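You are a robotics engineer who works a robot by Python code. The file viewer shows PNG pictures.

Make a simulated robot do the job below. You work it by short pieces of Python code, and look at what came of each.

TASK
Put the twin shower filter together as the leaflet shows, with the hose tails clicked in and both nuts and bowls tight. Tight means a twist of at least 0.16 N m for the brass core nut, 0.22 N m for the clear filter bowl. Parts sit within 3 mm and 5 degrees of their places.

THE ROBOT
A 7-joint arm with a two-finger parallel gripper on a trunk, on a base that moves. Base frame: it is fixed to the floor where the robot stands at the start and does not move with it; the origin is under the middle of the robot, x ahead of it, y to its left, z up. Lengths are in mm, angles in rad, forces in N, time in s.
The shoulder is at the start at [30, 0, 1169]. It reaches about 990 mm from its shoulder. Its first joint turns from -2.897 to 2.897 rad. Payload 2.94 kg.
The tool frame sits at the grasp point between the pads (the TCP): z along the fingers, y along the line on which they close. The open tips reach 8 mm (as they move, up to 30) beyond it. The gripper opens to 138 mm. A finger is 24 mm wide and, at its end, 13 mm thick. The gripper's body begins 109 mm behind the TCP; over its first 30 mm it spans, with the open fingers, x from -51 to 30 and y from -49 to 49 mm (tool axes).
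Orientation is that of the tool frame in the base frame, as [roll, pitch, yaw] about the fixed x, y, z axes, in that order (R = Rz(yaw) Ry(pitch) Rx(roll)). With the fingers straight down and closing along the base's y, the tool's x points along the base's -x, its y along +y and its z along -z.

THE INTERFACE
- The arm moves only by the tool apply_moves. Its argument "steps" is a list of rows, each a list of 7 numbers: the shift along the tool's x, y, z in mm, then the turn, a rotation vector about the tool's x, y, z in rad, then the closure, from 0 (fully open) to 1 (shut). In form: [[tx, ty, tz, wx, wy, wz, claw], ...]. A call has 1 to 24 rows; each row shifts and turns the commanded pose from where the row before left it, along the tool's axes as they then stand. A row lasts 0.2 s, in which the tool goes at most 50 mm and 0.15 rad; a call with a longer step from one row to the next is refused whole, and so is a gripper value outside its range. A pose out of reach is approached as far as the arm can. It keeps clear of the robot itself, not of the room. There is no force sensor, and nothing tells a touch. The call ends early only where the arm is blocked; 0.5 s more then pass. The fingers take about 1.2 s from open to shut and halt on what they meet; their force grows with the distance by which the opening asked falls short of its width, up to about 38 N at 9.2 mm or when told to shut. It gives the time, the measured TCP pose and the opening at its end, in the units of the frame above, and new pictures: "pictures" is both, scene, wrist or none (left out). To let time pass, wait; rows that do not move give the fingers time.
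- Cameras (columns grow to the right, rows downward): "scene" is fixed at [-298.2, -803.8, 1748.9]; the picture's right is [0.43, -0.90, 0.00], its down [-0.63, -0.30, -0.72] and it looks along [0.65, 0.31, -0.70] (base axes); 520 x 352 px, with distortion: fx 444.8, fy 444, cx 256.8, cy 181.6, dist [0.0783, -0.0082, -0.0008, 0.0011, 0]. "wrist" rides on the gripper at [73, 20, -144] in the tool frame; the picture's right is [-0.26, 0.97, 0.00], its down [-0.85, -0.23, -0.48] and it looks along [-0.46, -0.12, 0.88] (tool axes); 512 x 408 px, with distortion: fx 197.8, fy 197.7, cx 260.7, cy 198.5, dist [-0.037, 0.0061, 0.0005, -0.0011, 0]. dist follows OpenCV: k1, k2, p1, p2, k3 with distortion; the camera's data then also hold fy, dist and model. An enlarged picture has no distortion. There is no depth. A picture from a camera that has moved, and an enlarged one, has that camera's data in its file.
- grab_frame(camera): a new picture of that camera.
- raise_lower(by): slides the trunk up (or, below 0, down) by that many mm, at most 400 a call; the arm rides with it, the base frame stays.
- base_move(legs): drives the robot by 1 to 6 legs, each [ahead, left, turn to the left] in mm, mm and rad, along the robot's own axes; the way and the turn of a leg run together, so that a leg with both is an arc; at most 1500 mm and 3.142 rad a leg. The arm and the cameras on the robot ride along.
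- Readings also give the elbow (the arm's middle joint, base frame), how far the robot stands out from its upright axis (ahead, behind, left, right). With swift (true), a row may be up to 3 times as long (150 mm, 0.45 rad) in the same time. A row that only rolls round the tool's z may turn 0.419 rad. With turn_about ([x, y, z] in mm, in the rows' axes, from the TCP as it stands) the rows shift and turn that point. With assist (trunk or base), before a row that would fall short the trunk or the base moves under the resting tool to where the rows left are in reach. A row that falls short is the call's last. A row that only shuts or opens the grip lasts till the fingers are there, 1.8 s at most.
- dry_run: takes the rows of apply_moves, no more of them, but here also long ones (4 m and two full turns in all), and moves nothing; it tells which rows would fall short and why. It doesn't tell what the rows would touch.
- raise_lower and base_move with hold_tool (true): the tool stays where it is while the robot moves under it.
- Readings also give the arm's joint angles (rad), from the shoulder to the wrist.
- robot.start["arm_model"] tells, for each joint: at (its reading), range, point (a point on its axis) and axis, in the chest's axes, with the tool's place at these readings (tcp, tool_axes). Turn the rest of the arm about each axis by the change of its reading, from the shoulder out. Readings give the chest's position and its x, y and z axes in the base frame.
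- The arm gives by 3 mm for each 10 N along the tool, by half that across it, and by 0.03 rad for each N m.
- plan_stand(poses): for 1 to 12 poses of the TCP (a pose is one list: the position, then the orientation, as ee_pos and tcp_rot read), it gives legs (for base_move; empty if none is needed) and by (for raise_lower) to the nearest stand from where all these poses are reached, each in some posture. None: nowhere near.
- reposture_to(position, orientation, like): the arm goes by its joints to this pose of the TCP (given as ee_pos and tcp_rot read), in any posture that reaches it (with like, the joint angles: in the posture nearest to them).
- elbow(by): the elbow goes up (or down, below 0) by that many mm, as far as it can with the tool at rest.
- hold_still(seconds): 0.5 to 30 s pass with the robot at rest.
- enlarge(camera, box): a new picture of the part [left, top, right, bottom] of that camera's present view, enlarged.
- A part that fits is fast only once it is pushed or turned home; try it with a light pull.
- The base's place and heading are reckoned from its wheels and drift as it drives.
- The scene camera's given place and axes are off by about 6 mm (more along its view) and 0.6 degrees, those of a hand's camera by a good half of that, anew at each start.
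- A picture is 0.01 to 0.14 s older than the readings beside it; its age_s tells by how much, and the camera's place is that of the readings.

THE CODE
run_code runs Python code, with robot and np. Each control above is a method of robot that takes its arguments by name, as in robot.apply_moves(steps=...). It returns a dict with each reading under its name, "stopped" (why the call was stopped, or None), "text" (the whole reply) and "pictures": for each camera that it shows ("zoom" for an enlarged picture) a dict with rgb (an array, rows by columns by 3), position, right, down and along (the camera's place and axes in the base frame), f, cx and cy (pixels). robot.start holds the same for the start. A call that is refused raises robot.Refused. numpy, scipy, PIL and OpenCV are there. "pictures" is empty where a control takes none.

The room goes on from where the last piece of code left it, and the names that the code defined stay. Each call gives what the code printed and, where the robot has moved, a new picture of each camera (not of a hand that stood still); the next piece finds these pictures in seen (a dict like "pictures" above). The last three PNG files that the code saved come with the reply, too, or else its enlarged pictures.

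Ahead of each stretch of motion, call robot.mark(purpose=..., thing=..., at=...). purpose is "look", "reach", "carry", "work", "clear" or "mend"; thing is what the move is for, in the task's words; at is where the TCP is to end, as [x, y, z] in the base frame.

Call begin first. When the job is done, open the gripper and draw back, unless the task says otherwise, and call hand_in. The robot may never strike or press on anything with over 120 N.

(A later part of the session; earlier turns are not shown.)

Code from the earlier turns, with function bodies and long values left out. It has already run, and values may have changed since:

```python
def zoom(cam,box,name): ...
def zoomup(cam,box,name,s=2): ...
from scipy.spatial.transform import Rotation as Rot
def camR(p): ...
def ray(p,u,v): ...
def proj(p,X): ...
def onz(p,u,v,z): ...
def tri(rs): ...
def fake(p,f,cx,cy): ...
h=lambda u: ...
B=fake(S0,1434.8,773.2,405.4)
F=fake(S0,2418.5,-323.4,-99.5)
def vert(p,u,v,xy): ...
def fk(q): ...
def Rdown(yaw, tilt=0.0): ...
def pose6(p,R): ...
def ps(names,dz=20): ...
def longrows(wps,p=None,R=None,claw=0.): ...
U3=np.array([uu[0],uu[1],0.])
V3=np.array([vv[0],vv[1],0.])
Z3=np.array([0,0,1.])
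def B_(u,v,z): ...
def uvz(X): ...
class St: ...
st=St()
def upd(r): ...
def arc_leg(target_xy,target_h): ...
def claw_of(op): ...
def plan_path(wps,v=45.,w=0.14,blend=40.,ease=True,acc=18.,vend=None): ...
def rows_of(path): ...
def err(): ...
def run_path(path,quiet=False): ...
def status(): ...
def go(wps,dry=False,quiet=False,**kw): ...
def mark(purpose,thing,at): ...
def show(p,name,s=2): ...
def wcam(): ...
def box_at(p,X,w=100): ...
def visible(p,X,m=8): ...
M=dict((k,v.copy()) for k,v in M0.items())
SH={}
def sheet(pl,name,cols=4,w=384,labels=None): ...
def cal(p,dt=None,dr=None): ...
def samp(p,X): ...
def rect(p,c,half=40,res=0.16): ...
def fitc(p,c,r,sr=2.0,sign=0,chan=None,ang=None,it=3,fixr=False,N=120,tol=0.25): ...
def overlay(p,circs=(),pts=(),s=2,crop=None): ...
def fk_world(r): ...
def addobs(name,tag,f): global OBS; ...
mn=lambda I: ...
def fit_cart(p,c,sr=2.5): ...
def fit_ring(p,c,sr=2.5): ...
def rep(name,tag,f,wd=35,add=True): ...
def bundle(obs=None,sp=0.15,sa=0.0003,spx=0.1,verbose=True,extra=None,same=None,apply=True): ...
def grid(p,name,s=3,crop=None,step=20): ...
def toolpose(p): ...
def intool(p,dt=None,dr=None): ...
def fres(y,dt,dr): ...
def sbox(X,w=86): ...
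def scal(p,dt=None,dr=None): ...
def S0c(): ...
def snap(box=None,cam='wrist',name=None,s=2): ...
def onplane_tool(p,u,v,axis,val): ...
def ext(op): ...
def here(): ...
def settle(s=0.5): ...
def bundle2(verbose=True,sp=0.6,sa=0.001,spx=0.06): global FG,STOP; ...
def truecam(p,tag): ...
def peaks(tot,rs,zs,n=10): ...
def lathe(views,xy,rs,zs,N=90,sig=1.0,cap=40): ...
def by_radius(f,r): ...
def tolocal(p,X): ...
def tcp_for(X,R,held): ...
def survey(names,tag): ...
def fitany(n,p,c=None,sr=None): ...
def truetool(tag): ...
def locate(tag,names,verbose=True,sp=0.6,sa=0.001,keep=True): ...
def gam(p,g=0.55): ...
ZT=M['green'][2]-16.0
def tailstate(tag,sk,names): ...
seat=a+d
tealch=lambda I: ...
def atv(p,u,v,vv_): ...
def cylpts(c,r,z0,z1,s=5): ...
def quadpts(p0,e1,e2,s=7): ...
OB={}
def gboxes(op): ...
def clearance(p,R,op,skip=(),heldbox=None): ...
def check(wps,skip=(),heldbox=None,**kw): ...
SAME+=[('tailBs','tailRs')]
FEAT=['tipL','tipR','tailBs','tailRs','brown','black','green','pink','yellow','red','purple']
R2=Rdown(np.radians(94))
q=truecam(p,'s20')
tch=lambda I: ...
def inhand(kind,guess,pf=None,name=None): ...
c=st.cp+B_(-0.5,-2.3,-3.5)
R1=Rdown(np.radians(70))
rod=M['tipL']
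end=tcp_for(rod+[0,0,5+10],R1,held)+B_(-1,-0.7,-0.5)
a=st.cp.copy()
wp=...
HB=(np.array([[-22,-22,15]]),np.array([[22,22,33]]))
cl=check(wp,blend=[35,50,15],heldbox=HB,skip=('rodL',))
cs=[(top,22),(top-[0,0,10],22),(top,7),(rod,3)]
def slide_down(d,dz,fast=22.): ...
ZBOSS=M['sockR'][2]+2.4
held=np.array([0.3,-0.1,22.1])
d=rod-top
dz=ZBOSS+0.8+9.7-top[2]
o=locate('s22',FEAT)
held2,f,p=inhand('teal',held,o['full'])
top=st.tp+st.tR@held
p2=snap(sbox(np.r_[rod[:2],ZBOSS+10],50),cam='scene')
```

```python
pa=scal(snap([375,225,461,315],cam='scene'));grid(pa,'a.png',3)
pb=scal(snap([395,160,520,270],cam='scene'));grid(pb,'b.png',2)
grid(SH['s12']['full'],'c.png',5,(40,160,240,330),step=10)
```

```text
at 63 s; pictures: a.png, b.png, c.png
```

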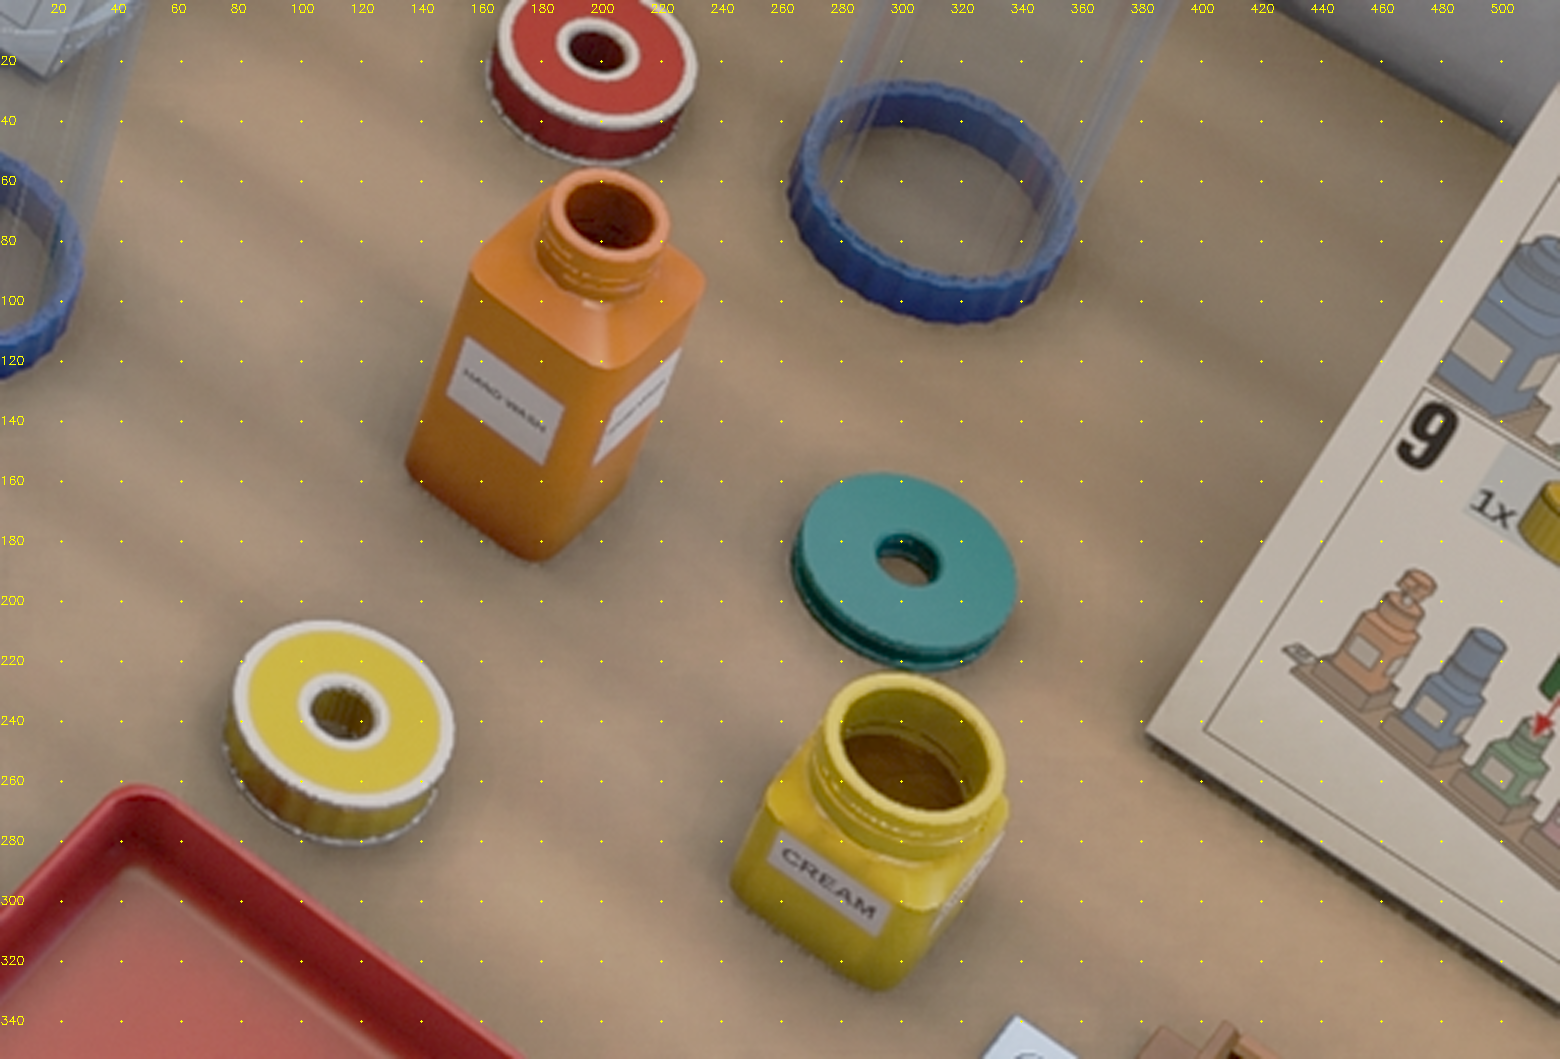

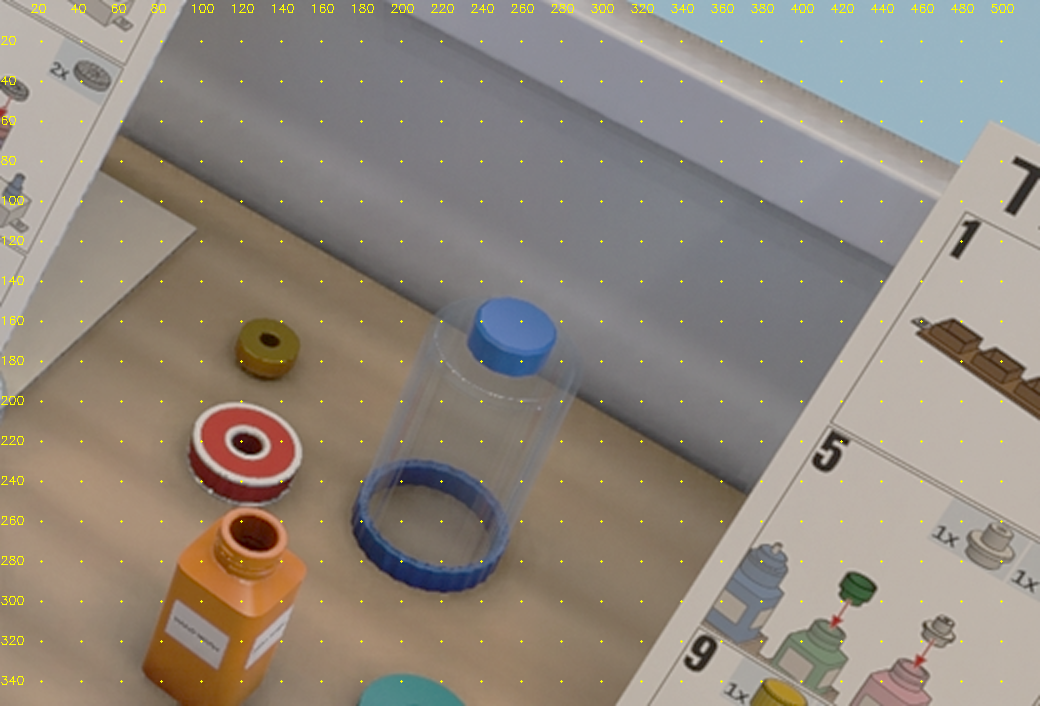

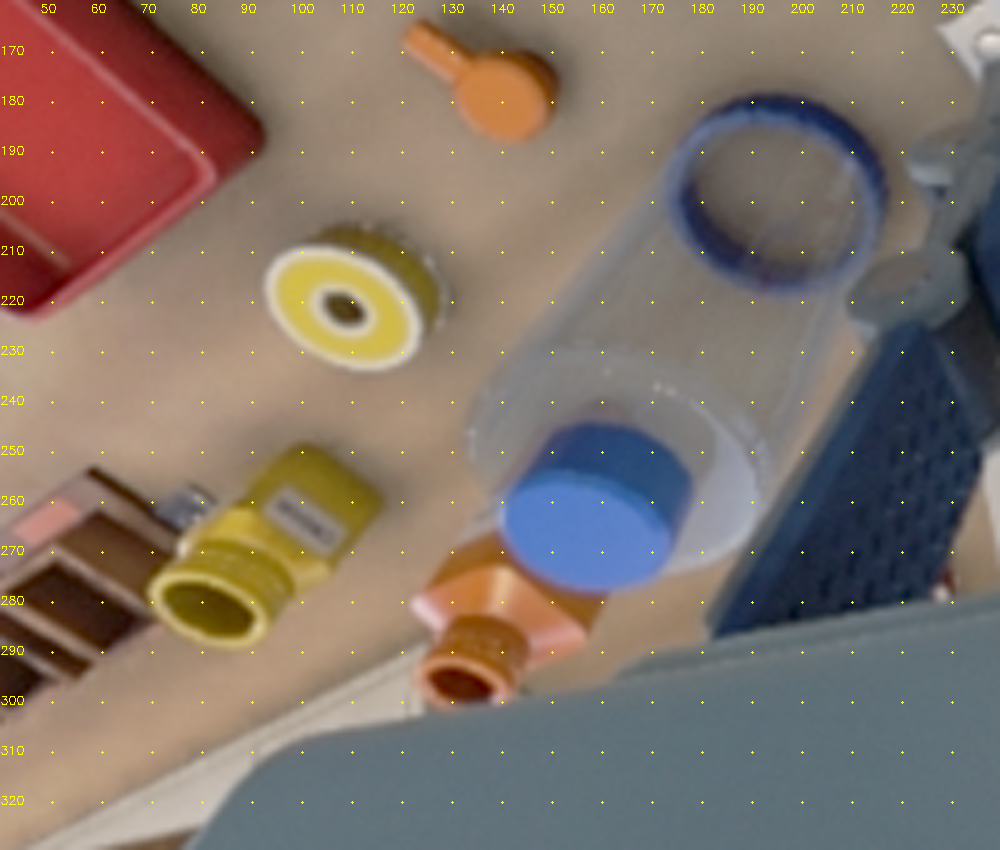

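```python
t3=lambda u:(u+.5)/3-.5
w12=truecam(SH['s12']['full'],'s12');w=lambda x,y:(40+(x+.5)/5-.5,160+(y+.5)/5-.5)
Xo,e=tri([ray(pa,t3(610),t3(215)),ray(w12,*w(464,686))]);print('orange neck',uvz(Xo),e)
Xj,e=tri([ray(pa,t3(914),t3(750)),ray(w12,*w(208,609))]);print('jar neck',uvz(Xj),e)
print('orange foot',[uvz(onz(pa,t3(x),t3(y),ZT)) for x,y in[(405,468),(537,563),(628,487)]],'shoulder',uvz(vert(pa,t3(605),t3(366),onz(pa,t3(537),t3(563),ZT))))
print('jar foot',[uvz(onz(pa,t3(x),t3(y),ZT)) for x,y in[(731,888),(885,990)]])
Xb1,e=tri([ray(scal(F),h(388),h(165)),ray(w12,*w(588,530))]);print('bowl1 top',uvz(Xb1),e)
Xb2=onz(pb,h(516),h(330),Xb1[2]);print('bowl2 top',uvz(Xb2),'leafR corner',uvz(onz(pa,t3(1146),t3(733),ZT+2)))
LR=onz(pa,t3(1146),t3(733),ZT+2);print('leafR top',uvz(atv(pb,h(990),h(121),LR@V3)))
print('back edge',uvz(onz(pb,h(430),h(312),ZT)))
def atu(p,u,v,uu_):
    o_,d_=ray(p,u,v);return o_+d_*(uu_-o_@U3)/(d_@U3)
print('sill if at u=950/1000',uvz(atu(pb,h(700),h(165),950)),uvz(atu(pb,h(700),h(165),1000)))
M['bowl1']=np.r_[Xb1[:2],ZT+12];M['bowl2']=np.r_[Xb2[:2],ZT+12];ZKNOB=Xb1[2]
def sqpts(c,hw,z0,z1,rc=4):
    P=[]
    for a_,b_ in[(U3,V3),(V3,U3)]:
        for s in(1,-1): P.append(quadpts(np.r_[c[:2],z0]+a_*s*hw-b_*(hw-rc),b_*2*(hw-rc),Z3*(z1-z0),5))
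    return np.vstack(P)
OB['orangeB']=np.vstack([sqpts(Xo,18,800,Xo[2]-20),cylpts(Xo,12,Xo[2]-20,Xo[2])]);OB['jar']=np.vstack([sqpts(Xj,19,800,Xj[2]-14),cylpts(Xj,18,Xj[2]-14,Xj[2])])
for n,X in(('bowl1',Xb1),('bowl2',Xb2)): OB[n]=np.vstack([cylpts(X,31,800,812),cylpts(X,29,812,ZKNOB-14),cylpts(X,15.5,ZKNOB-14,ZKNOB)])
OB['leafletR']=quadpts(LR+V3*1-Z3*2,B_(0,-420,0),B_(152,0,264))
def shoulder(): return np.array(st.r['chest position'])+np.array(st.r['chest axes']).T@[30,0,0]
def reach(p,R): return float(np.linalg.norm(p-272*R[:,2]-shoulder()))
def grasp_pose(X,zc,R,op):
    # point between the tips at (X, height zc) for a hand with axes R
    return np.r_[X[:2],zc]-R[:,2]*ext(op)
for tl in(0,6,9):
    out=[]
    for y in range(-120,91,10):
        R=Rdown(np.radians(y),np.radians(tl));P=grasp_pose(M['tealR'],ZT+2+12*np.sin(np.radians(tl)),R,44.4);out.append((y,clearance(P,R,55)[:2],round(reach(P,R))))
    print(tl,out)
```

```text
orange neck [ 712.49 -646.74  889.09] [0.21866617416289214, 0.21866617416292092]
jar neck [ 671.03 -749.37  851.42] [0.3584260881920159, 0.3584260881920269]
orange foot [array([ 697.06, -629.27,  799.95]), array([ 695.94, -662.69,  799.95]), array([ 726.53, -666.12,  799.95])] shoulder [ 695.57 -661.43  868.62]
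jar foot [array([ 655.82, -732.71,  799.95]), array([ 657.04, -766.45,  799.95])]
bowl1 top [ 667.85 -526.52  928.58] [0.6866896882337105, 0.6866896882335889]
bowl2 top [ 834.32 -675.77  928.58] leafR corner [ 746.56 -775.13  801.95]
leafR top [ 898.61 -775.13 1061.96]
back edge [ 950.74 -613.75  799.95]
sill if at u=950/1000 [ 950.   -688.38  944.1 ] [1000.   -679.25  902.49]
0 [(-120, (15.8, 'leafletR'), 712), (-110, (15.6, 'jar'), 712), (-100, (6.9, 'jar'), 712), (-90, (1.5, 'jar'), 712), (-80, (3.1, 'jar'), 712), (-70, (3.1, 'jar'), 712), (-60, (1.5, 'jar'), 712), (-50, (4.7, 'jar'), 712), (-40, (9.5, 'jar'), 712), (-30, (15.7, 'jar'), 712), (-20, (13.3, 'leafletR'), 712), (-10, (10.2, 'orangeB'), 712), (0, (4.4, 'orangeB'), 712), (10, (4.3, 'leafletR'), 712), (20, (5.2, 'leafletR'), 712), (30, (4.1, 'orangeB'), 712), (40, (4.9, 'leafletR'), 712), (50, (9.7, 'leafletR'), 712), (60, (15.8, 'leafletR'), 712), (70, (15.6, 'jar'), 712), (80, (6.9, 'jar'), 712), (90, (1.5, 'jar'), 712)]
6 [(-120, (10.8, 'orangeB'), 705), (-110, (17.5, 'orangeB'), 700), (-100, (9.8, 'jar'), 695), (-90, (3.8, 'jar'), 691), (-80, (3.1, 'jar'), 687), (-70, (3.1, 'jar'), 684), (-60, (1.4, 'jar'), 682), (-50, (2.8, 'jar'), 681), (-40, (6.6, 'jar'), 681), (-30, (12.4, 'jar'), 682), (-20, (11.9, 'orangeB'), 684), (-10, (4.3, 'orangeB'), 687), (0, (2.7, 'orangeB'), 690), (10, (4.9, 'orangeB'), 695), (20, (5.4, 'orangeB'), 699), (30, (4.4, 'leafletR'), 705), (40, (3.2, 'leafletR'), 710), (50, (6.3, 'leafletR'), 716), (60, (10.6, 'leafletR'), 721), (70, (11.9, 'jar'), 726), (80, (3.8, 'jar'), 731), (90, (1.5, 'jar'), 735)]
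9 [(-120, (7.9, 'orangeB'), 702), (-110, (14.1, 'orangeB'), 694), (-100, (11.4, 'jar'), 687), (-90, (5.5, 'jar'), 680), (-80, (3.1, 'jar'), 675), (-70, (3.1, 'jar'), 670), (-60, (1.4, 'jar'), 667), (-50, (1.2, 'jar'), 666), (-40, (5.1, 'jar'), 666), (-30, (10.3, 'jar'), 667), (-20, (8.3, 'orangeB'), 670), (-10, (2.3, 'orangeB'), 674), (0, (2.7, 'orangeB'), 680), (10, (4.9, 'orangeB'), 686), (20, (5.4, 'orangeB'), 694), (30, (4.5, 'leafletR'), 702), (40, (2.2, 'leafletR'), 710), (50, (4.9, 'leafletR'), 718), (60, (8.5, 'leafletR'), 726), (70, (10.0, 'jar'), 733), (80, (2.9, 'jar'), 740), (90, (1.5, 'jar'), 746)]
at 63 s; pictures: none, as the robot has not moved
```

```python
def release(thing,op=56,down=0.5):
    a=st.cp.copy()-[0,0,down]
    mark('clear',thing,a+[0,0,100])
    run_path([(a,st.cR,st.claw),(a,st.cR,claw_of(op))],quiet=True);return a
ZCLR=987.
a=release('teal disc')
tl=np.radians(6);R2=Rdown(np.radians(-26),tl);c=grasp_pose(M['tealR'],ZT+1.3+12*np.sin(tl),R2,44.4)
wp=[(np.r_[a[:2],ZCLR+8],st.cR,claw_of(55)),(B_(690,-560,ZCLR+5),Rdown(np.radians(-15),tl*.7),claw_of(55)),(np.r_[c[:2],975],R2,claw_of(55)),(c+[0,0,3],R2,claw_of(55))]
cl=check(wp,skip=('rodL',),blend=[25,80,45]);assert cl>8
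mark('reach','teal disc',c)
go(wp,blend=[25,80,45])
o=locate('s23',FEAT)
p=snap(box_at(cal(o['full']),M['tealR'],100));q=truecam(p,'s23')
f=fitc(q,M['tealR'],21.86,sr=3,sign=-1,chan=tch);print(uvz(f['c']),f['r'],f['n'])
want=grasp_pose(f['c'],ZT+1.3+12*np.sin(tl),st.tR,44.4);print('to go',uvz(want-st.tp))
p2=snap(sbox(np.r_[M['tipL'][:2],ZBOSS+10],50),cam='scene');sheet([gam(p,.8),gam(p2,.8)],'a.png',cols=2,w=780)
```

```text
check: 23 rows; nearest (15.2, 'jar', 9, 23, array([ 741., -719.,  836.])) | every row is in reach
t 68.8 uvz [ 742.91 -717.92  837.1 ] err(uvz) [1.77 0.67 1.45] roterr mrad [-0.9  -3.21  5.62] open 55.5 q [ 0.6   1.32 -0.5   0.79  0.61  1.04 -0.58]
  s23 ['red'] cost 0.5 corr [-0.4  -0.07 -0.36] [-0.09  0.31  0.04] | true TCP [ 744.27 -717.22  837.05] servo err [3.13 1.37 1.4 ] mrad [-0.35 -1.36  5.38]
[ 744.36 -719.78  809.95] 21.83171636060488 0.8916666666666667
to go [-2.8  -1.17 -4.4 ]
at 69 s; pictures: scene, wrist, a.png
```

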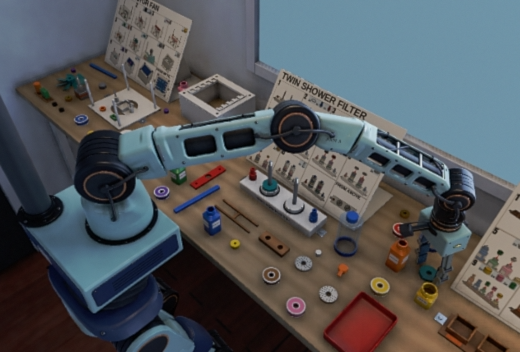

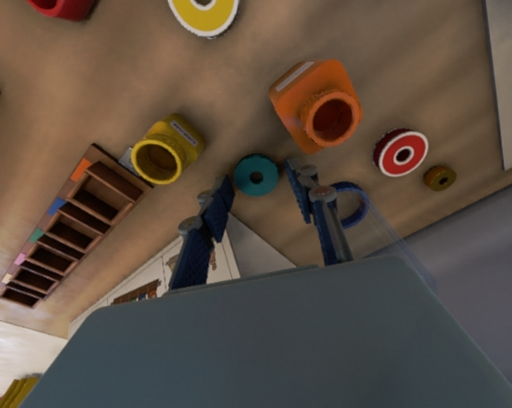

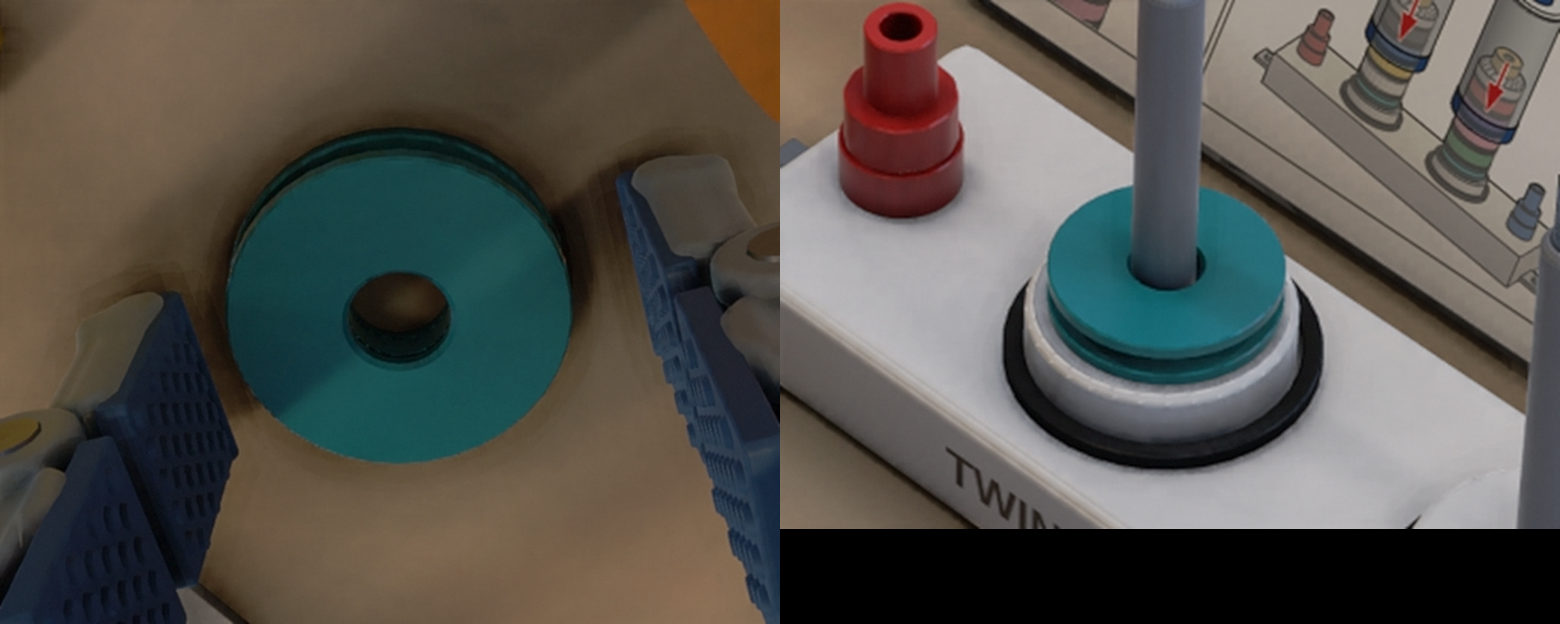

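```python
fc_=cal(o['full']);o['nutR']=snap(box_at(fc_,M['nutR'],86));o['yellow']=snap(box_at(fc_,M['yellow'],120))
c=st.cp+(want-st.tp)
run_path([(c+[0,0,1],st.cR,claw_of(53)),(c,st.cR,claw_of(50)),(c,st.cR,claw_of(37))])
assert 41<st.open<46
o=locate('s24',FEAT)
p=snap(box_at(cal(o['full']),M['tealR'],90));q=truecam(p,'s24');f=fitc(q,M['tealR'],21.86,sr=3,sign=-1,chan=tch)
held=st.tR.T@(f['c']-st.tp);print('held',held,f['r'],f['n']);up=st.tR.T@Z3
def place_R(psi,up):
    # hand orientation with heading psi that keeps the held part's axis vertical
    R=Rdown(psi,0);return R@Rot.align_vectors([[0,0,-1]],[up])[0].as_matrix()
R1=place_R(np.radians(-42),up);rod=M['tipR'];print(R1@up)
end=tcp_for(rod+[0,0,5+10],R1,held)+B_(-1,-0.7,-0.5)
a=st.cp.copy()
wp=[(np.r_[a[:2],end[2]+15],st.cR,st.claw),(end+[0,0,20],R1,st.claw),(end,R1,st.claw)]
cl=check(wp,blend=[45,15],heldbox=HB,skip=('rodR',));assert cl>6
mark('carry','teal disc',np.r_[end[:2],874])
go(wp,blend=[45,15])
o=locate('s25',FEAT)
held2,f,p=inhand('teal',held,o['full'])
q=truecam(p,'s25');top=st.tp+st.tR@held;f=fitc(q,top,21.86,sr=2,sign=-1,chan=tch);print('disc top - tip',uvz(top-rod),uvz(f['c']-rod));top=f['c']
p2=snap(sbox(rod+[0,0,5],45),cam='scene')
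cs=[(top,22),(top-[0,0,10],22),(top,7),(rod,3)]
sheet([overlay(gam(q),cs,crop=(top,35),s=3),overlay(gam(scal(p2)),cs,crop=(top-[0,0,10],35),s=3)],'a.png',cols=2,w=780)
```

```text
t 69.8 uvz [ 740.63 -719.58  832.6 ] err(uvz) [2.3  0.19 1.35] roterr mrad [-1.77 -5.01  5.62] open 43.6 q [ 0.61  1.32 -0.5   0.79  0.61  1.03 -0.58]
  s24 ['red'] cost 0.3 corr [-0.15  0.4   0.02] [0.17 0.06 0.17] | true TCP [ 741.54 -719.07  832.56] servo err [3.21 0.69 1.31] mrad [-0.42 -3.12  5.26]
held [-0.44 -0.07 22.78] 21.83722685670824 0.65
[-0.  0.  1.]
  check: 15 rows; nearest (16.6, 'jar', 9, 1, array([ 738., -720.,  844.])) | every row is in reach
t 73.3 uvz [ 662.43 -349.82  977.2 ] err(uvz) [1.17 0.06 1.42] roterr mrad [-0.26 -4.17  7.15] open 43.6 q [-0.37  0.48 -0.76  2.07  0.47  0.66  0.04]
  s25 ['tipL', 'brown', 'pink', 'yellow', 'red'] cost 3.0 corr [-1.43  0.02 -0.52] [0.06 0.43 0.23] | true TCP [ 663.08 -351.22  976.74] servo err [ 1.82 -1.34  0.96] mrad [ 0.78 -3.21  5.59]
  in hand [-1.3  -0.23 24.39] n 0.78 rms 0.12
disc top - tip [ 0.9  -2.01 15.46] [ 1.07 -2.12 15.46]
at 73 s; pictures: scene, wrist, a.png
```

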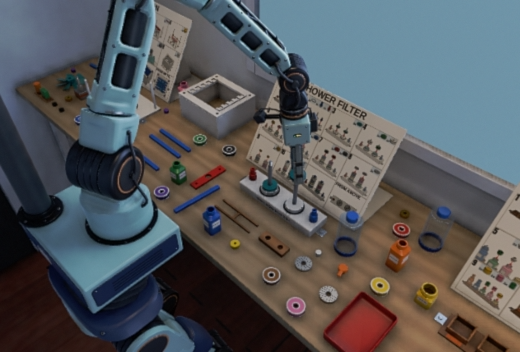

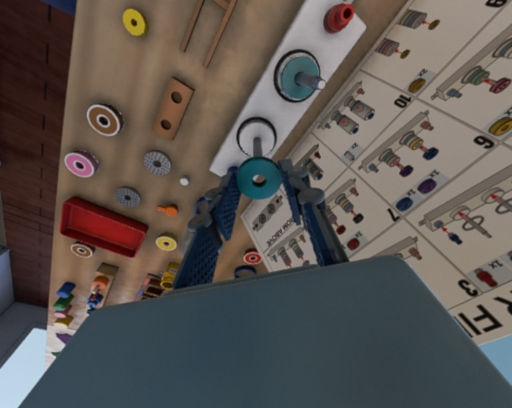

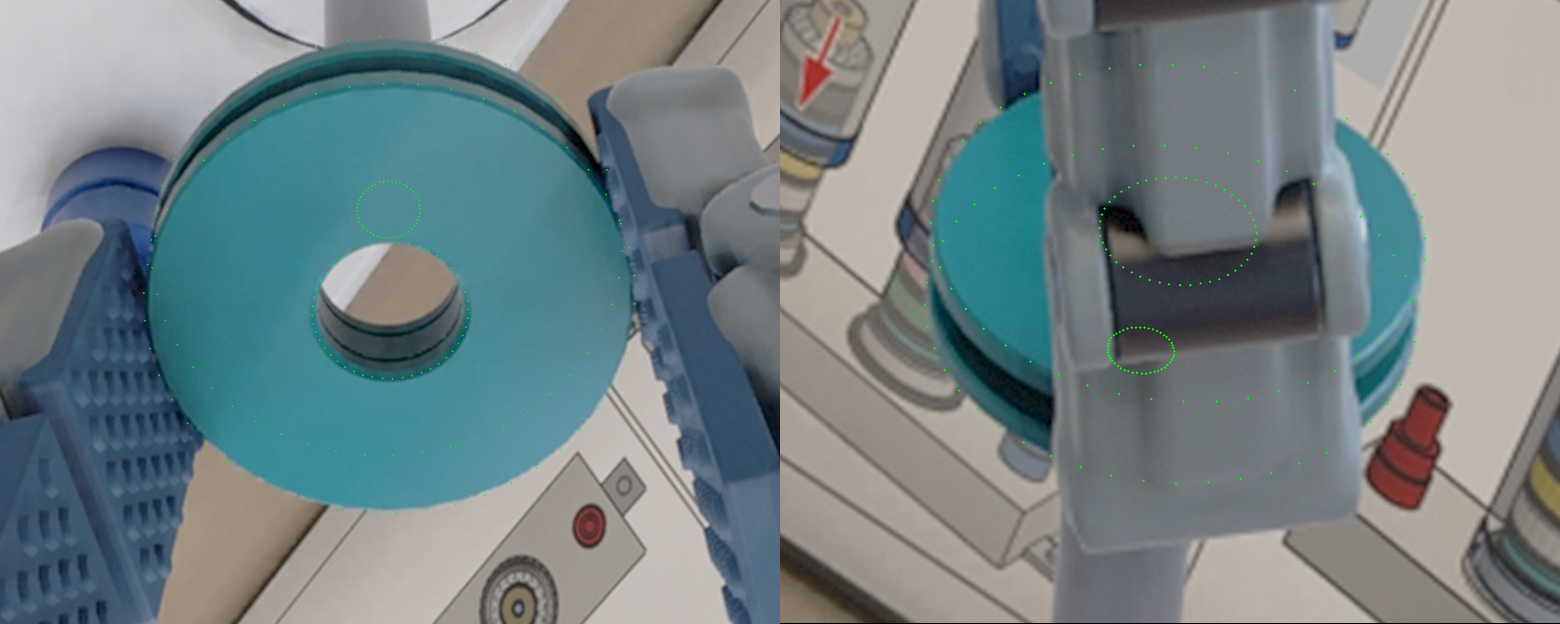

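```python
o['mesh1']=snap(box_at(cal(o['full']),M['mesh1'],86));o['mesh2']=snap(box_at(cal(o['full']),M['mesh2'],86))
d=rod-top;dz=ZBOSS+0.6+9.7-top[2];print(uvz(d),dz)
slide_down(d,dz)
o=locate('s26',FEAT)
held2,f,p=inhand('teal',held,o['full']);top=st.tp+st.tR@held;print('top',uvz(top-rod),top[2]-ZBOSS)
p2=snap(sbox(np.r_[rod[:2],ZBOSS+10],50),cam='scene');sheet([gam(p,.8),gam(p2,.8)],'a.png',cols=2,w=780)
sB=scal(B)
for n,(x0,y0),(x1,y1) in[('post1',(669,453),(627,289)),('post2',(501,324),(455,163)),('post3',(895,338),(867,178)),('post4',(724,221),(690,65))]:
    b=onz(sB,h(x0),h(y0),ZT+6);t=vert(sB,h(x1),h(y1),b);print(n,uvz(b),t[2]);OB[n]=cylpts(b,5,800,t[2])
cn=[onz(sB,h(x),h(y),ZT+6) for x,y in[(470,326),(665,476),(931,342)]];print('plate',[uvz(c_) for c_ in cn]);OB['plate']=quadpts(cn[1],cn[0]-cn[1],cn[2]-cn[1])
for n,x,y,hh,rr in[('cap1',608,487,12,8.5),('ywash2',489,500,10,12.5),('blk1',262,315,8,9),('blk2',304,350,8,9)]:
    b=onz(sB,h(x),h(y),ZT+hh);print(n,uvz(b));OB[n]=cylpts(b,rr,800,800+hh)
b=onz(sB,h(430),h(293),ZT);print('motor corner',uvz(b),uvz(onz(sB,h(392),h(262),ZT)),vert(sB,h(404),h(143),b+B_(18,18,0))[2]);OB['motor']=np.vstack([sqpts(b+B_(18,18,0),18,800,830),cylpts(b+B_(18,18,0),9,830,880)])
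w2_=truecam(SH['s2']['full'],'s2')
for n,(x0,y0),(x1,y1) in[('bar1',(781,258),(966,232)),('bar2',(787,206),(984,177)),('bar3',(803,80),(1023,42)),('bar4',(560,238),(554,0))]:
    a_,b_=onz(w2_,h(x0),h(y0),ZT+8),onz(w2_,h(x1),h(y1),ZT+8);dd=(b_-a_)/np.linalg.norm(b_-a_);nn=np.cross(dd,Z3);print(n,uvz(a_),uvz(b_));OB[n]=quadpts(a_-nn*6,dd*165,nn*12,5)
a_=onz(w2_,h(606),h(155),ZT+5);OB['redbar']=quadpts(a_,B_(121,0,0),B_(0,28,0),5)
for n in('white','green','blue','purple','black','red','yellow','pink'):
    print(n,uvz(M[n]),round(reach(np.r_[M[n][:2],834],Rdown(0))),[(y,clearance(np.r_[M[n][:2],ZT+33.5],Rdown(np.radians(y)),58,skip=(n,))[0]) for y in range(-90,106,15)])
```

```text
[ -1.07   2.12 -15.46] -102.50068138195434
t 75.7 uvz [ 660.29 -346.76  874.7 ] err(uvz) [0.09 1.   1.42] roterr mrad [-0.93 -4.92  6.15] open 43.3 q [-0.2   0.68 -0.54  2.1   0.72  0.43 -0.16]
  s26 ['tipL', 'tipR', 'brown', 'pink', 'yellow'] cost 2.3 corr [-0.64 -0.25 -0.5 ] [-0.35 -1.38  0.04] | true TCP [ 661.38 -348.04  875.01] servo err [ 1.19 -0.28  1.73] mrad [-1.18 -5.3   6.96]
  in hand [ 0.86  0.42 19.61] n 0.47 rms 0.14
top [ -0.75   1.13 -86.26] 11.079944768077326
post1 [544.79 335.24 805.95] 910.008333050209
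post2 [545.12 505.27 805.95] 909.8075952209497
post3 [693.61 336.19 805.95] 909.1832023225996
post4 [694.02 505.55 805.95] 908.6526926679542
plate [array([531.78, 515.94, 805.95]), array([532.07, 319.56, 805.95]), array([705.51, 318.69, 805.95])]
cap1 [502.32 325.13 811.95]
ywash2 [453.63 362.26 809.95]
blk1 [453.55 606.03 807.95]
blk2 [453.39 557.87 807.95]
motor corner [536.35 570.54 799.95] [537.25 614.93 799.95] 882.8241052980261
bar1 [628.15  62.08 807.95] [629.49 220.73 807.95]
bar2 [586.59  61.4  807.95] [587.41 220.32 807.95]
bar3 [502.24  61.68 807.95] [501.98 214.96 807.95]
bar4 [ 583.18 -125.17  807.95] [ 432.89 -110.88  807.95]
white [531.15 270.75 815.95] 576 [(-90, 32.1), (-75, 21.7), (-60, 12.7), (-45, 6.2), (-30, 6.0), (-15, 5.4), (0, 5.9), (15, 5.1), (30, 11.1), (45, 9.8), (60, 14.6), (75, 24.9), (90, 32.1), (105, 21.7)]
green [685.45  79.45 815.95] 541 [(-90, 0.0), (-75, 0.0), (-60, 0.4), (-45, 4.0), (-30, 12.4), (-15, 24.1), (0, 37.6), (15, 26.6), (30, 13.2), (45, 3.5), (60, 0.0), (75, 0.0), (90, 0.0), (105, 0.0)]
blue [469.43 449.22 815.95] 712 [(-90, 20.4), (-75, 18.8), (-60, 20.1), (-45, 24.3), (-30, 30.3), (-15, 30.9), (0, 30.2), (15, 31.7), (30, 31.2), (45, 24.3), (60, 20.3), (75, 18.9), (90, 20.4), (105, 18.8)]
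purple [448.18 -29.27 815.95] 290 [(-90, 0.0), (-75, 0.0), (-60, 0.0), (-45, 6.5), (-30, 20.0), (-15, 30.7), (0, 32.4), (15, 32.2), (30, 33.5), (45, 24.3), (60, 11.2), (75, 0.8), (90, 0.0), (105, 0.0)]
black [717.01 -29.12 815.94] 518 [(-90, 28.6), (-75, 29.5), (-60, 28.9), (-45, 25.1), (-30, 20.0), (-15, 21.8), (0, 17.4), (15, 13.1), (30, 14.5), (45, 13.3), (60, 21.8), (75, 33.4), (90, 28.6), (105, 29.5)]
red [ 814.35 -600.65  815.95] 691 [(-90, 0.0), (-75, 0.0), (-60, 13.6), (-45, 13.9), (-30, 11.9), (-15, 0.9), (0, 0.0), (15, 0.0), (30, 0.0), (45, 1.1), (60, 12.1), (75, 24.4), (90, 32.2), (105, 25.7)]
yellow [ 625.12 -657.39  815.95] 585 [(-90, 15.4), (-75, 13.6), (-60, 15.6), (-45, 21.6), (-30, 33.8), (-15, 34.6), (0, 25.4), (15, 24.5), (30, 24.7), (45, 25.0), (60, 19.4), (75, 13.7), (90, 15.4), (105, 13.6)]
pink [ 442.29 -550.66  815.95] 391 [(-90, 63.5), (-75, 54.6), (-60, 42.1), (-45, 31.9), (-30, 27.1), (-15, 28.3), (0, 27.0), (15, 29.5), (30, 38.0), (45, 50.1), (60, 60.6), (75, 68.5), (90, 63.5), (105, 54.6)]
at 76 s; pictures: scene, wrist, a.png
```

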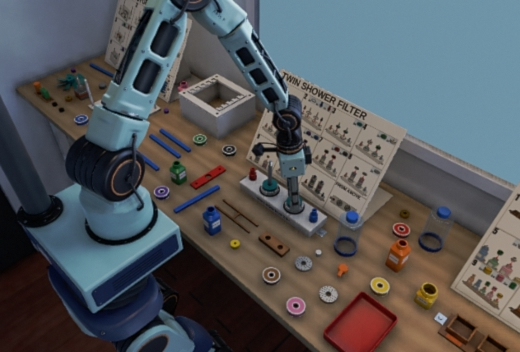

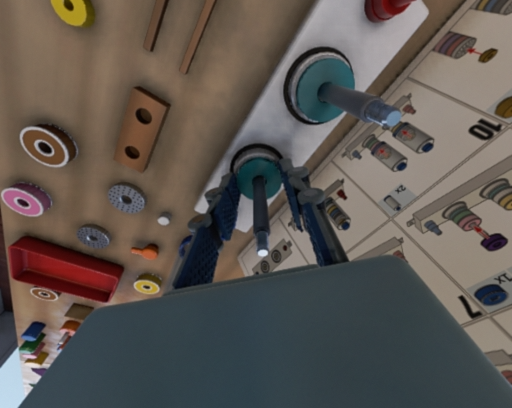

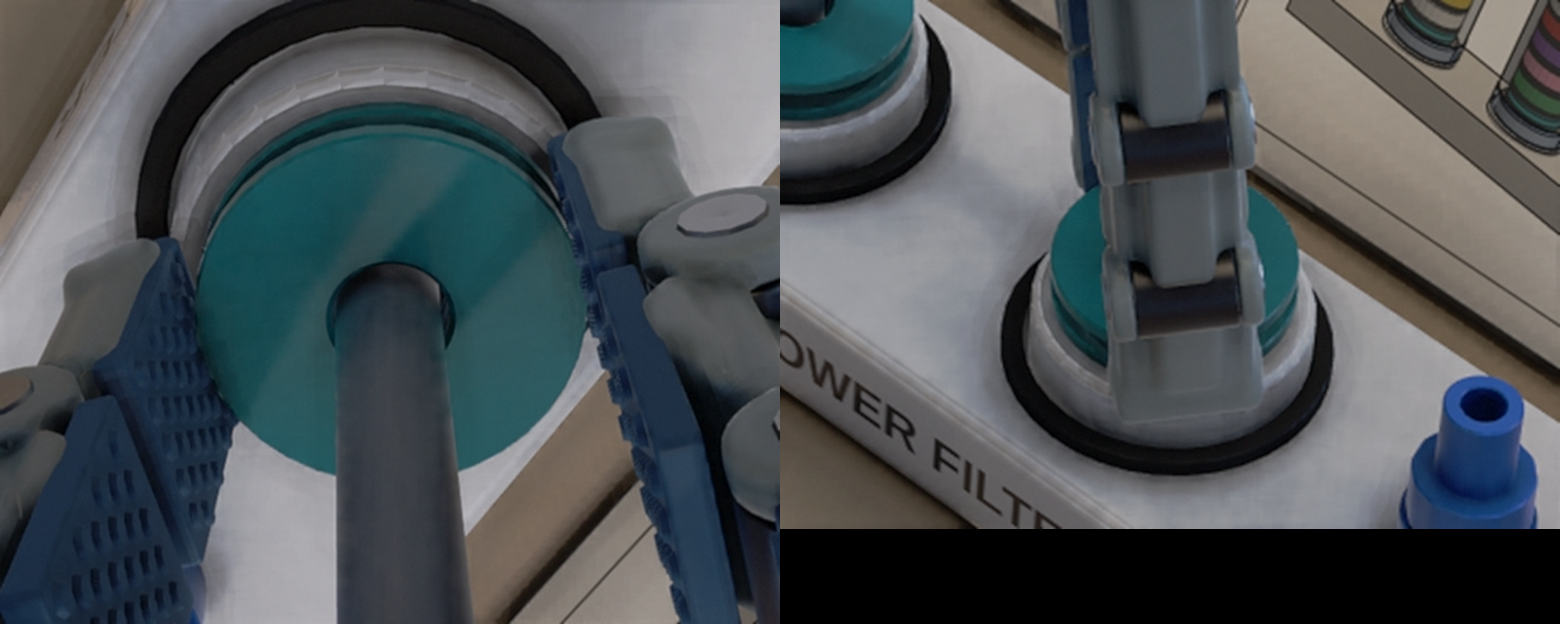

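```python
BIAS=B_(1.2,0.7,0.6)
ZSEAT={'tipL':ZBOSS+9.8,'tipR':ZBOSS+9.8}
OB['stackL']=cylpts(M['tipL'],22.3,841,ZSEAT['tipL']);OB['stackR']=cylpts(M['tipR'],22.3,841,ZSEAT['tipR'])
NS=[26]
def tag(): NS[0]+=1;return 's%d'%NS[0]
def fit_top(name,q,c,sr=3.0):
    if name=='white': return fitc(q,c,21.9,sr=sr,sign=-1,chan=mn)
    f=fitc(q,c,19.39,sr=sr,sign=1,chan=mn)
    return f
def fetch(name,thing,psi,tilt=0.,via=(),op=58,zabove=None,skip=(),blends=None,hgt=16.,tipz=3.5,minc=8):
    global held,up
    a=st.cp.copy();tl=np.radians(tilt);R2=Rdown(np.radians(psi),tl);c=grasp_pose(M[name],ZT+tipz+12*np.sin(tl),R2,44.4)-BIAS
    cl_=claw_of(op)
    wp=[(np.r_[a[:2],max(ZCLR+8,a[2]+20)],st.cR,cl_)]+[(P,Rdown(np.radians(y),tl*.5),cl_) for P,y in via]+[(np.r_[c[:2],zabove or 930],R2,cl_),(c,R2,cl_)]
    bl=blends or [25]+[80]*len(via)+[45]
    cl=check(wp,skip=(name,'rodL','rodR','stackL','stackR')+tuple(skip),blend=bl);cl2=check(wp,skip=[k for k in OB if 'rod' not in k],blend=bl);assert cl>minc and cl2>8
    mark('reach',thing,c)
    path=plan_path(wp,blend=bl)
    run_path(path,quiet=True)
    run_path([(c,R2,claw_of(36))])
    assert 41<st.open<46
    OB.pop(name,None)
    if name in FEAT: FEAT.remove(name)
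    t=tag();o=locate(t,FEAT)
    p=snap(box_at(cal(o['full']),M[name],95));q=truecam(p,t)
    g=st.tp+st.tR[:,2]*(st.tp[2]-ZT-hgt)/-st.tR[2,2];g2=M[name]+st.tR[:,1]*((g-M[name])@st.tR[:,1]);f=fit_top(name,q,g2)
    held=st.tR.T@(f['c']-st.tp);up=st.tR.T@Z3;print('  held',held,'r %.2f n %.2f'%(f['r'],f['n']),'moved',uvz(f['c']-M[name]))
    return overlay(gam(q,.7),[(f['c'],f['r'])],[f['c']],crop=(f['c'],38),s=3)
release('teal disc',58)
im=fetch('white','white cartridge',80,via=[(B_(600,60,990),45)],zabove=935)
p2=snap(sbox(np.r_[(M['tipL']+M['tipR'])[:2]/2,ZBOSS+30],90),cam='scene');sheet([im,gam(p2,.8)],'a.png',cols=2,w=780)
```

```text
check: 24 rows; nearest (25.9, 'tailB', 8, 1, array([ 660., -348.,  885.])) | every row is in reach
  check: 24 rows; nearest (21.9, 'rodR', 8, 4, array([ 659., -339.,  992.])) | every row is in reach
t 82.7 uvz [529.28 269.33 829.1 ] err(uvz) [-0.68 -0.72 -4.06] roterr mrad [-0.79 -4.52  1.69] open 42.4 q [-1.12  0.97 -0.12  1.47  0.14  0.71 -0.45]
  s27 [] cost 0.0 corr [0. 0. 0.] [0. 0. 0.] | true TCP [529.3  268.99 831.45] servo err [-0.66 -1.06 -1.71] mrad [-2.46 -5.4   0.11]
  held [-0.87 -0.15 15.5 ] r 21.98 n 0.80 moved [-1.48 -0.97 -0.01]
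at 83 s; pictures: scene, wrist, a.png
```

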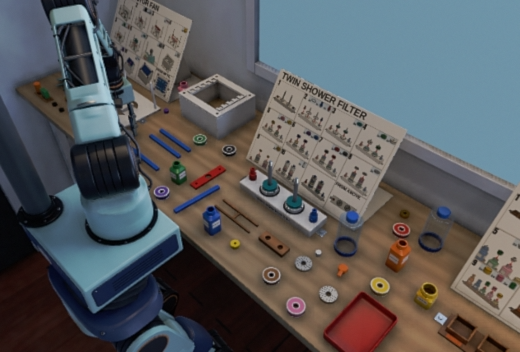

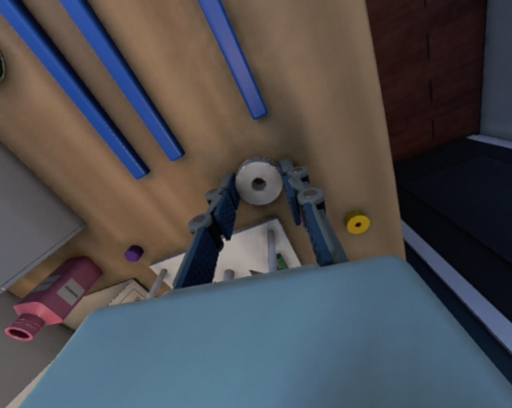

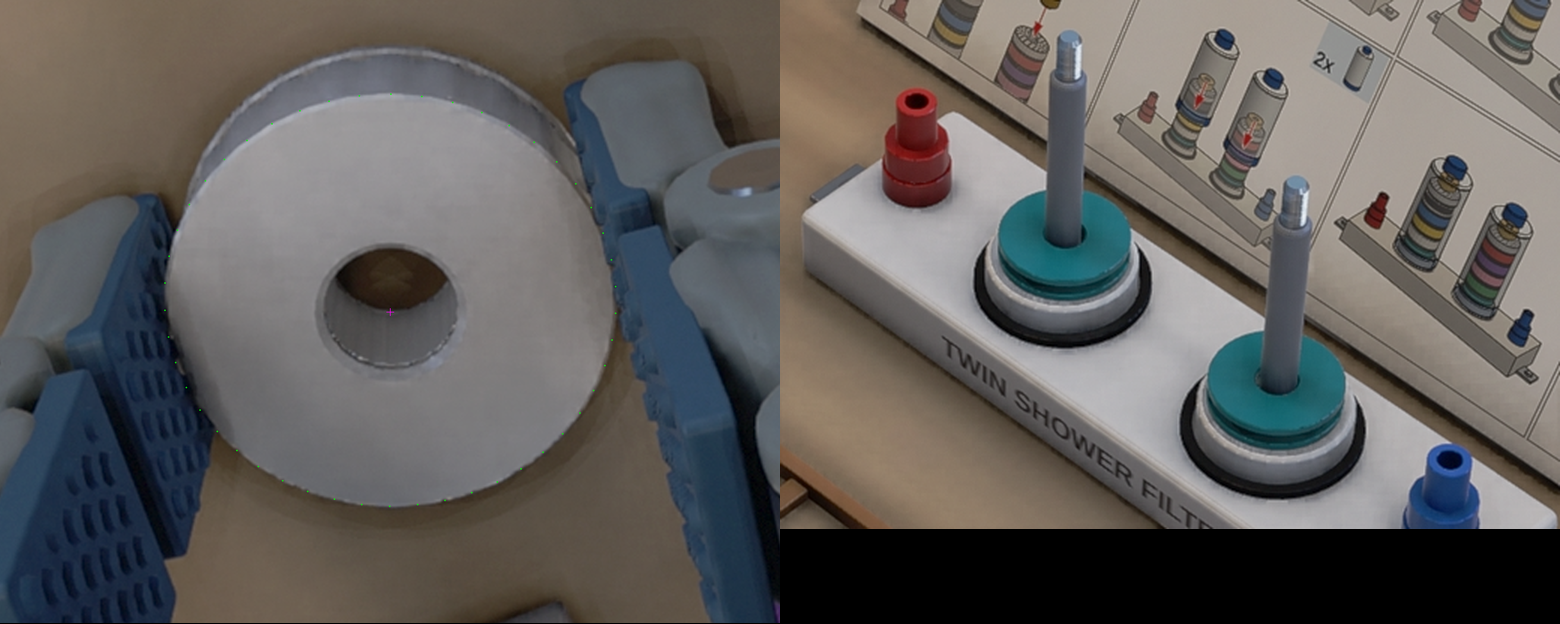

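```python
def carry(name,thing,rodn,psi,via=(),hgt=16.,zfirst=None,blends=None,minc=8,skip=()):
    global held,top,rod
    rod=M[rodn];R1=place_R(np.radians(psi),up)
    end=tcp_for(rod+[0,0,5+hgt],R1,held)-BIAS
    a=st.cp.copy()
    wp=[(np.r_[a[:2],zfirst or end[2]+10],st.cR,st.claw)]+[(P,place_R(np.radians(y),up),st.claw) for P,y in via]+[(end+[0,0,20],R1,st.claw),(end,R1,st.claw)]
    bl=blends or [50]+[80]*len(via)+[15]
    HB=(np.array([[-22,-22,held[2]]]),np.array([[22,22,held[2]+hgt]]))
    cl=check(wp,blend=bl,heldbox=HB,skip=('rod'+rodn[-1],)+tuple(skip));cl2=check(wp,blend=bl,heldbox=HB,skip=[k for k in OB if k!='rod'+rodn[-1]]);assert cl>minc and cl2>2
    mark('carry',thing,np.r_[end[:2],ZSEAT[rodn]+hgt+held[2]])
    go(wp,blend=bl)
    return lineup(name,rodn,hgt)
def lineup(name,rodn,hgt=16.):
    global held,top
    t=tag();o=locate(t,[n for n in FEAT if n!=rodn])
    top=st.tp+st.tR@held;p=snap(box_at(cal(o['full']),top,90));q=truecam(p,t);f=fit_top(name,q,top,1.5)
    print('  top - tip',uvz(top-rod),'fit',uvz(f['c']-rod),'r %.2f n %.2f'%(f['r'],f['n']));top=f['c']
    p2=snap(sbox(rod+[0,0,5],45),cam='scene')
    cs=[(top,22),(top-[0,0,hgt],22),(top,7),(rod,3),(rod-[0,0,17],6)]
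    return [overlay(gam(q,.7),cs,crop=(top,35),s=3),overlay(gam(scal(p2),.7),cs,crop=(top-[0,0,14],35),s=3)]
def seat_it(name,rodn,hgt=16.):
    d=rod-top;dz=ZSEAT[rodn]+0.7+hgt-top[2];assert np.linalg.norm(d[:2])<6
    slide_down(d,dz)
    t=tag();o=locate(t,FEAT);tt=st.tp+st.tR@held;gap=tt[2]-hgt-ZSEAT[rodn];print('  seated: top-rod',uvz(tt-rod)[:2],'gap %.1f'%gap)
    p2=snap(sbox(np.r_[rod[:2],ZSEAT[rodn]+10],50),cam='scene')
    ZSEAT[rodn]+=hgt;OB['stack'+rodn[-1]]=cylpts(M[rodn],22.3,841,ZSEAT[rodn])
    return gap,gam(p2,.8)
ims=carry('white','white cartridge','tipL',55,zfirst=950,via=[(B_(620,-100,1000),60)])
sheet(ims,'a.png',cols=2,w=780)
```

```text
check: 18 rows; nearest (23.2, 'cap1', 12, 1, array([530., 270., 846.])) | every row is in reach
  check: 18 rows; nearest (4.0, 'rodL', 12, 18, array([ 663., -258.,  975.])) | every row is in reach
t 86.8 uvz [ 661.5  -256.98  976.  ] err(uvz) [-1.14  1.37  1.42] roterr mrad [-4.09 -6.71  3.04] open 42.4 q [-0.27  0.41 -0.41  2.05  0.23  0.72 -1.25]
  s28 ['tipR', 'purple'] cost 1.5 corr [ 0.8   0.5  -0.15] [-0.11 -0.35  0.7 ] | true TCP [ 662.29 -257.38  976.17] servo err [-0.35  0.97  1.58] mrad [-3.7  -4.32  1.93]
  top - tip [-1.48  0.21 21.98] fit [-1.18  0.2  21.98] r 21.92 n 0.64
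at 87 s; pictures: scene, wrist, a.png
```

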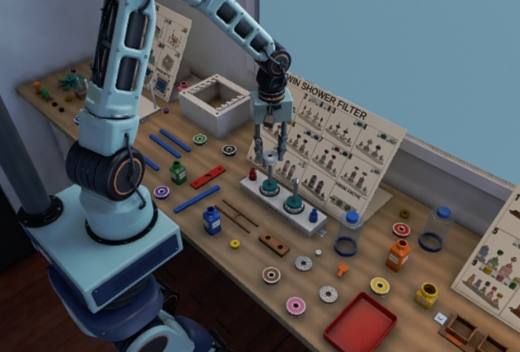

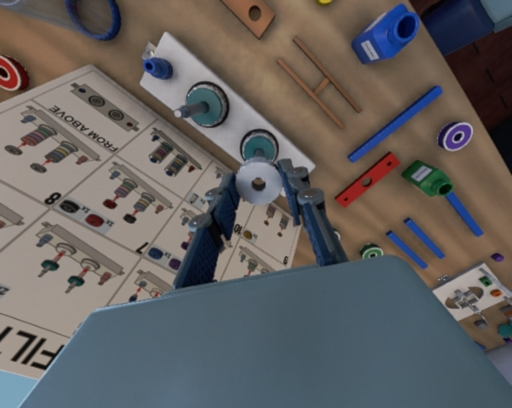

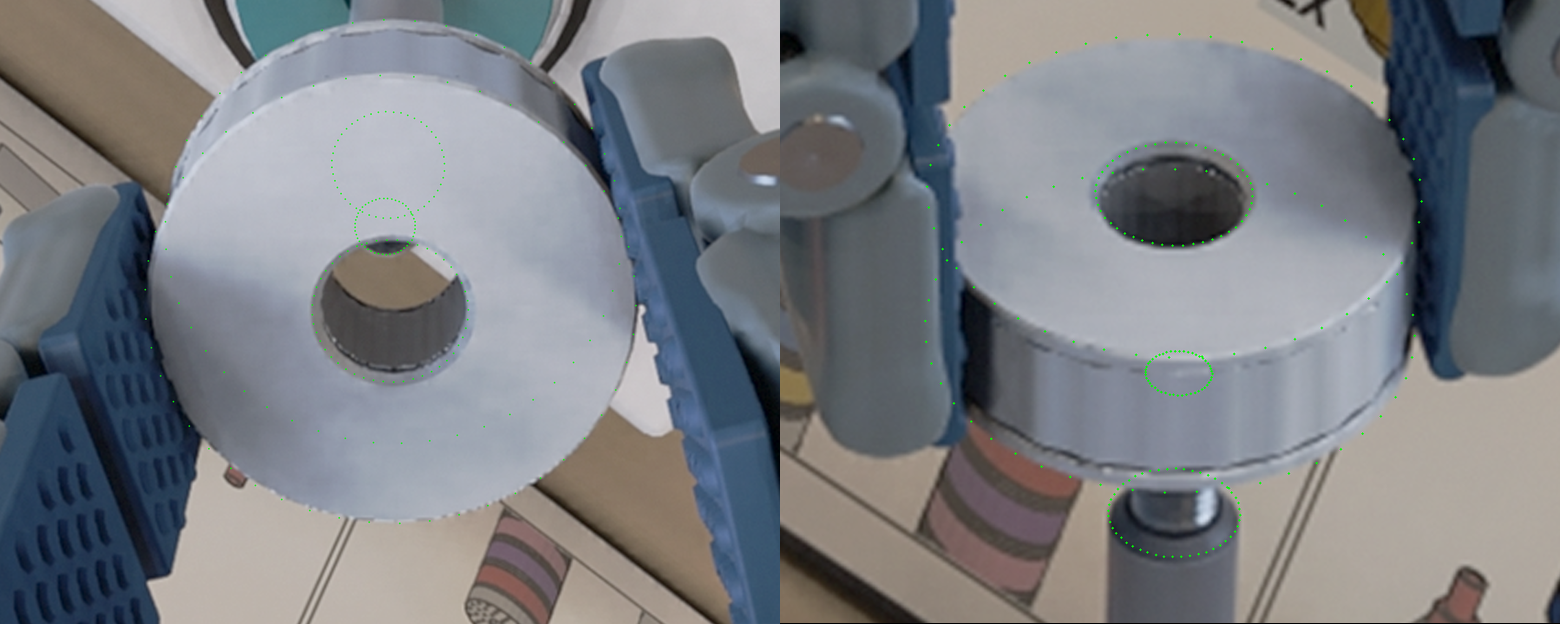

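```python
gap,im0=seat_it('white','tipL');assert -1<gap<3
release('white cartridge',58,down=min(max(gap-0.5,0),1.5))
im=fetch('green','green cartridge',0,tipz=4.5,zabove=960)
p2=snap(sbox(np.r_[(M['tipL']+M['tipR'])[:2]/2,ZBOSS+30],90),cam='scene');sheet([im0,im,gam(p2,.8)],'a.png',cols=3,w=520)
```

```text
t 89.0 uvz [ 662.77 -258.75  881.3 ] err(uvz) [-1.05 -0.2  -0.46] roterr mrad [-1.23 -2.61  2.03] open 42.4 q [-0.18  0.62 -0.31  2.06  0.36  0.51 -1.36]
  s29 ['tipR', 'tailBs'] cost 2.2 corr [ 0.64 -0.33 -0.5 ] [-0.15 -0.81  0.72] | true TCP [ 664.2  -257.14  883.07] servo err [0.39 1.41 1.32] mrad [-1.44 -1.61  2.97]
  seated: top-rod [0.39 0.49] gap 0.4
  check: 16 rows; nearest (34.5, 'tailR', 4, 1, array([ 664., -259.,  894.])) | every row is in reach
  check: 16 rows; nearest (22.3, 'rodL', 8, 4, array([ 665., -243.,  992.])) | every row is in reach
t 94.5 uvz [684.31  78.2  833.5 ] err(uvz) [ 0.06 -0.55 -0.66] roterr mrad [-6.59 -2.01  1.77] open 43.7 q [-0.9   0.94 -0.43  1.61  0.53  0.7   0.21]
  s30 ['black'] cost 2.2 corr [-0.76  0.42 -0.85] [ 0.44  0.53 -0.14] | true TCP [685.93  78.04 832.33] servo err [ 1.69 -0.71 -1.84] mrad [-6.47 -0.15 -0.74]
  held [-0.01 -0.   16.36] r 19.31 n 1.00 moved [ 0.49 -1.52  0.01]
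at 95 s; pictures: scene, wrist, a.png
```

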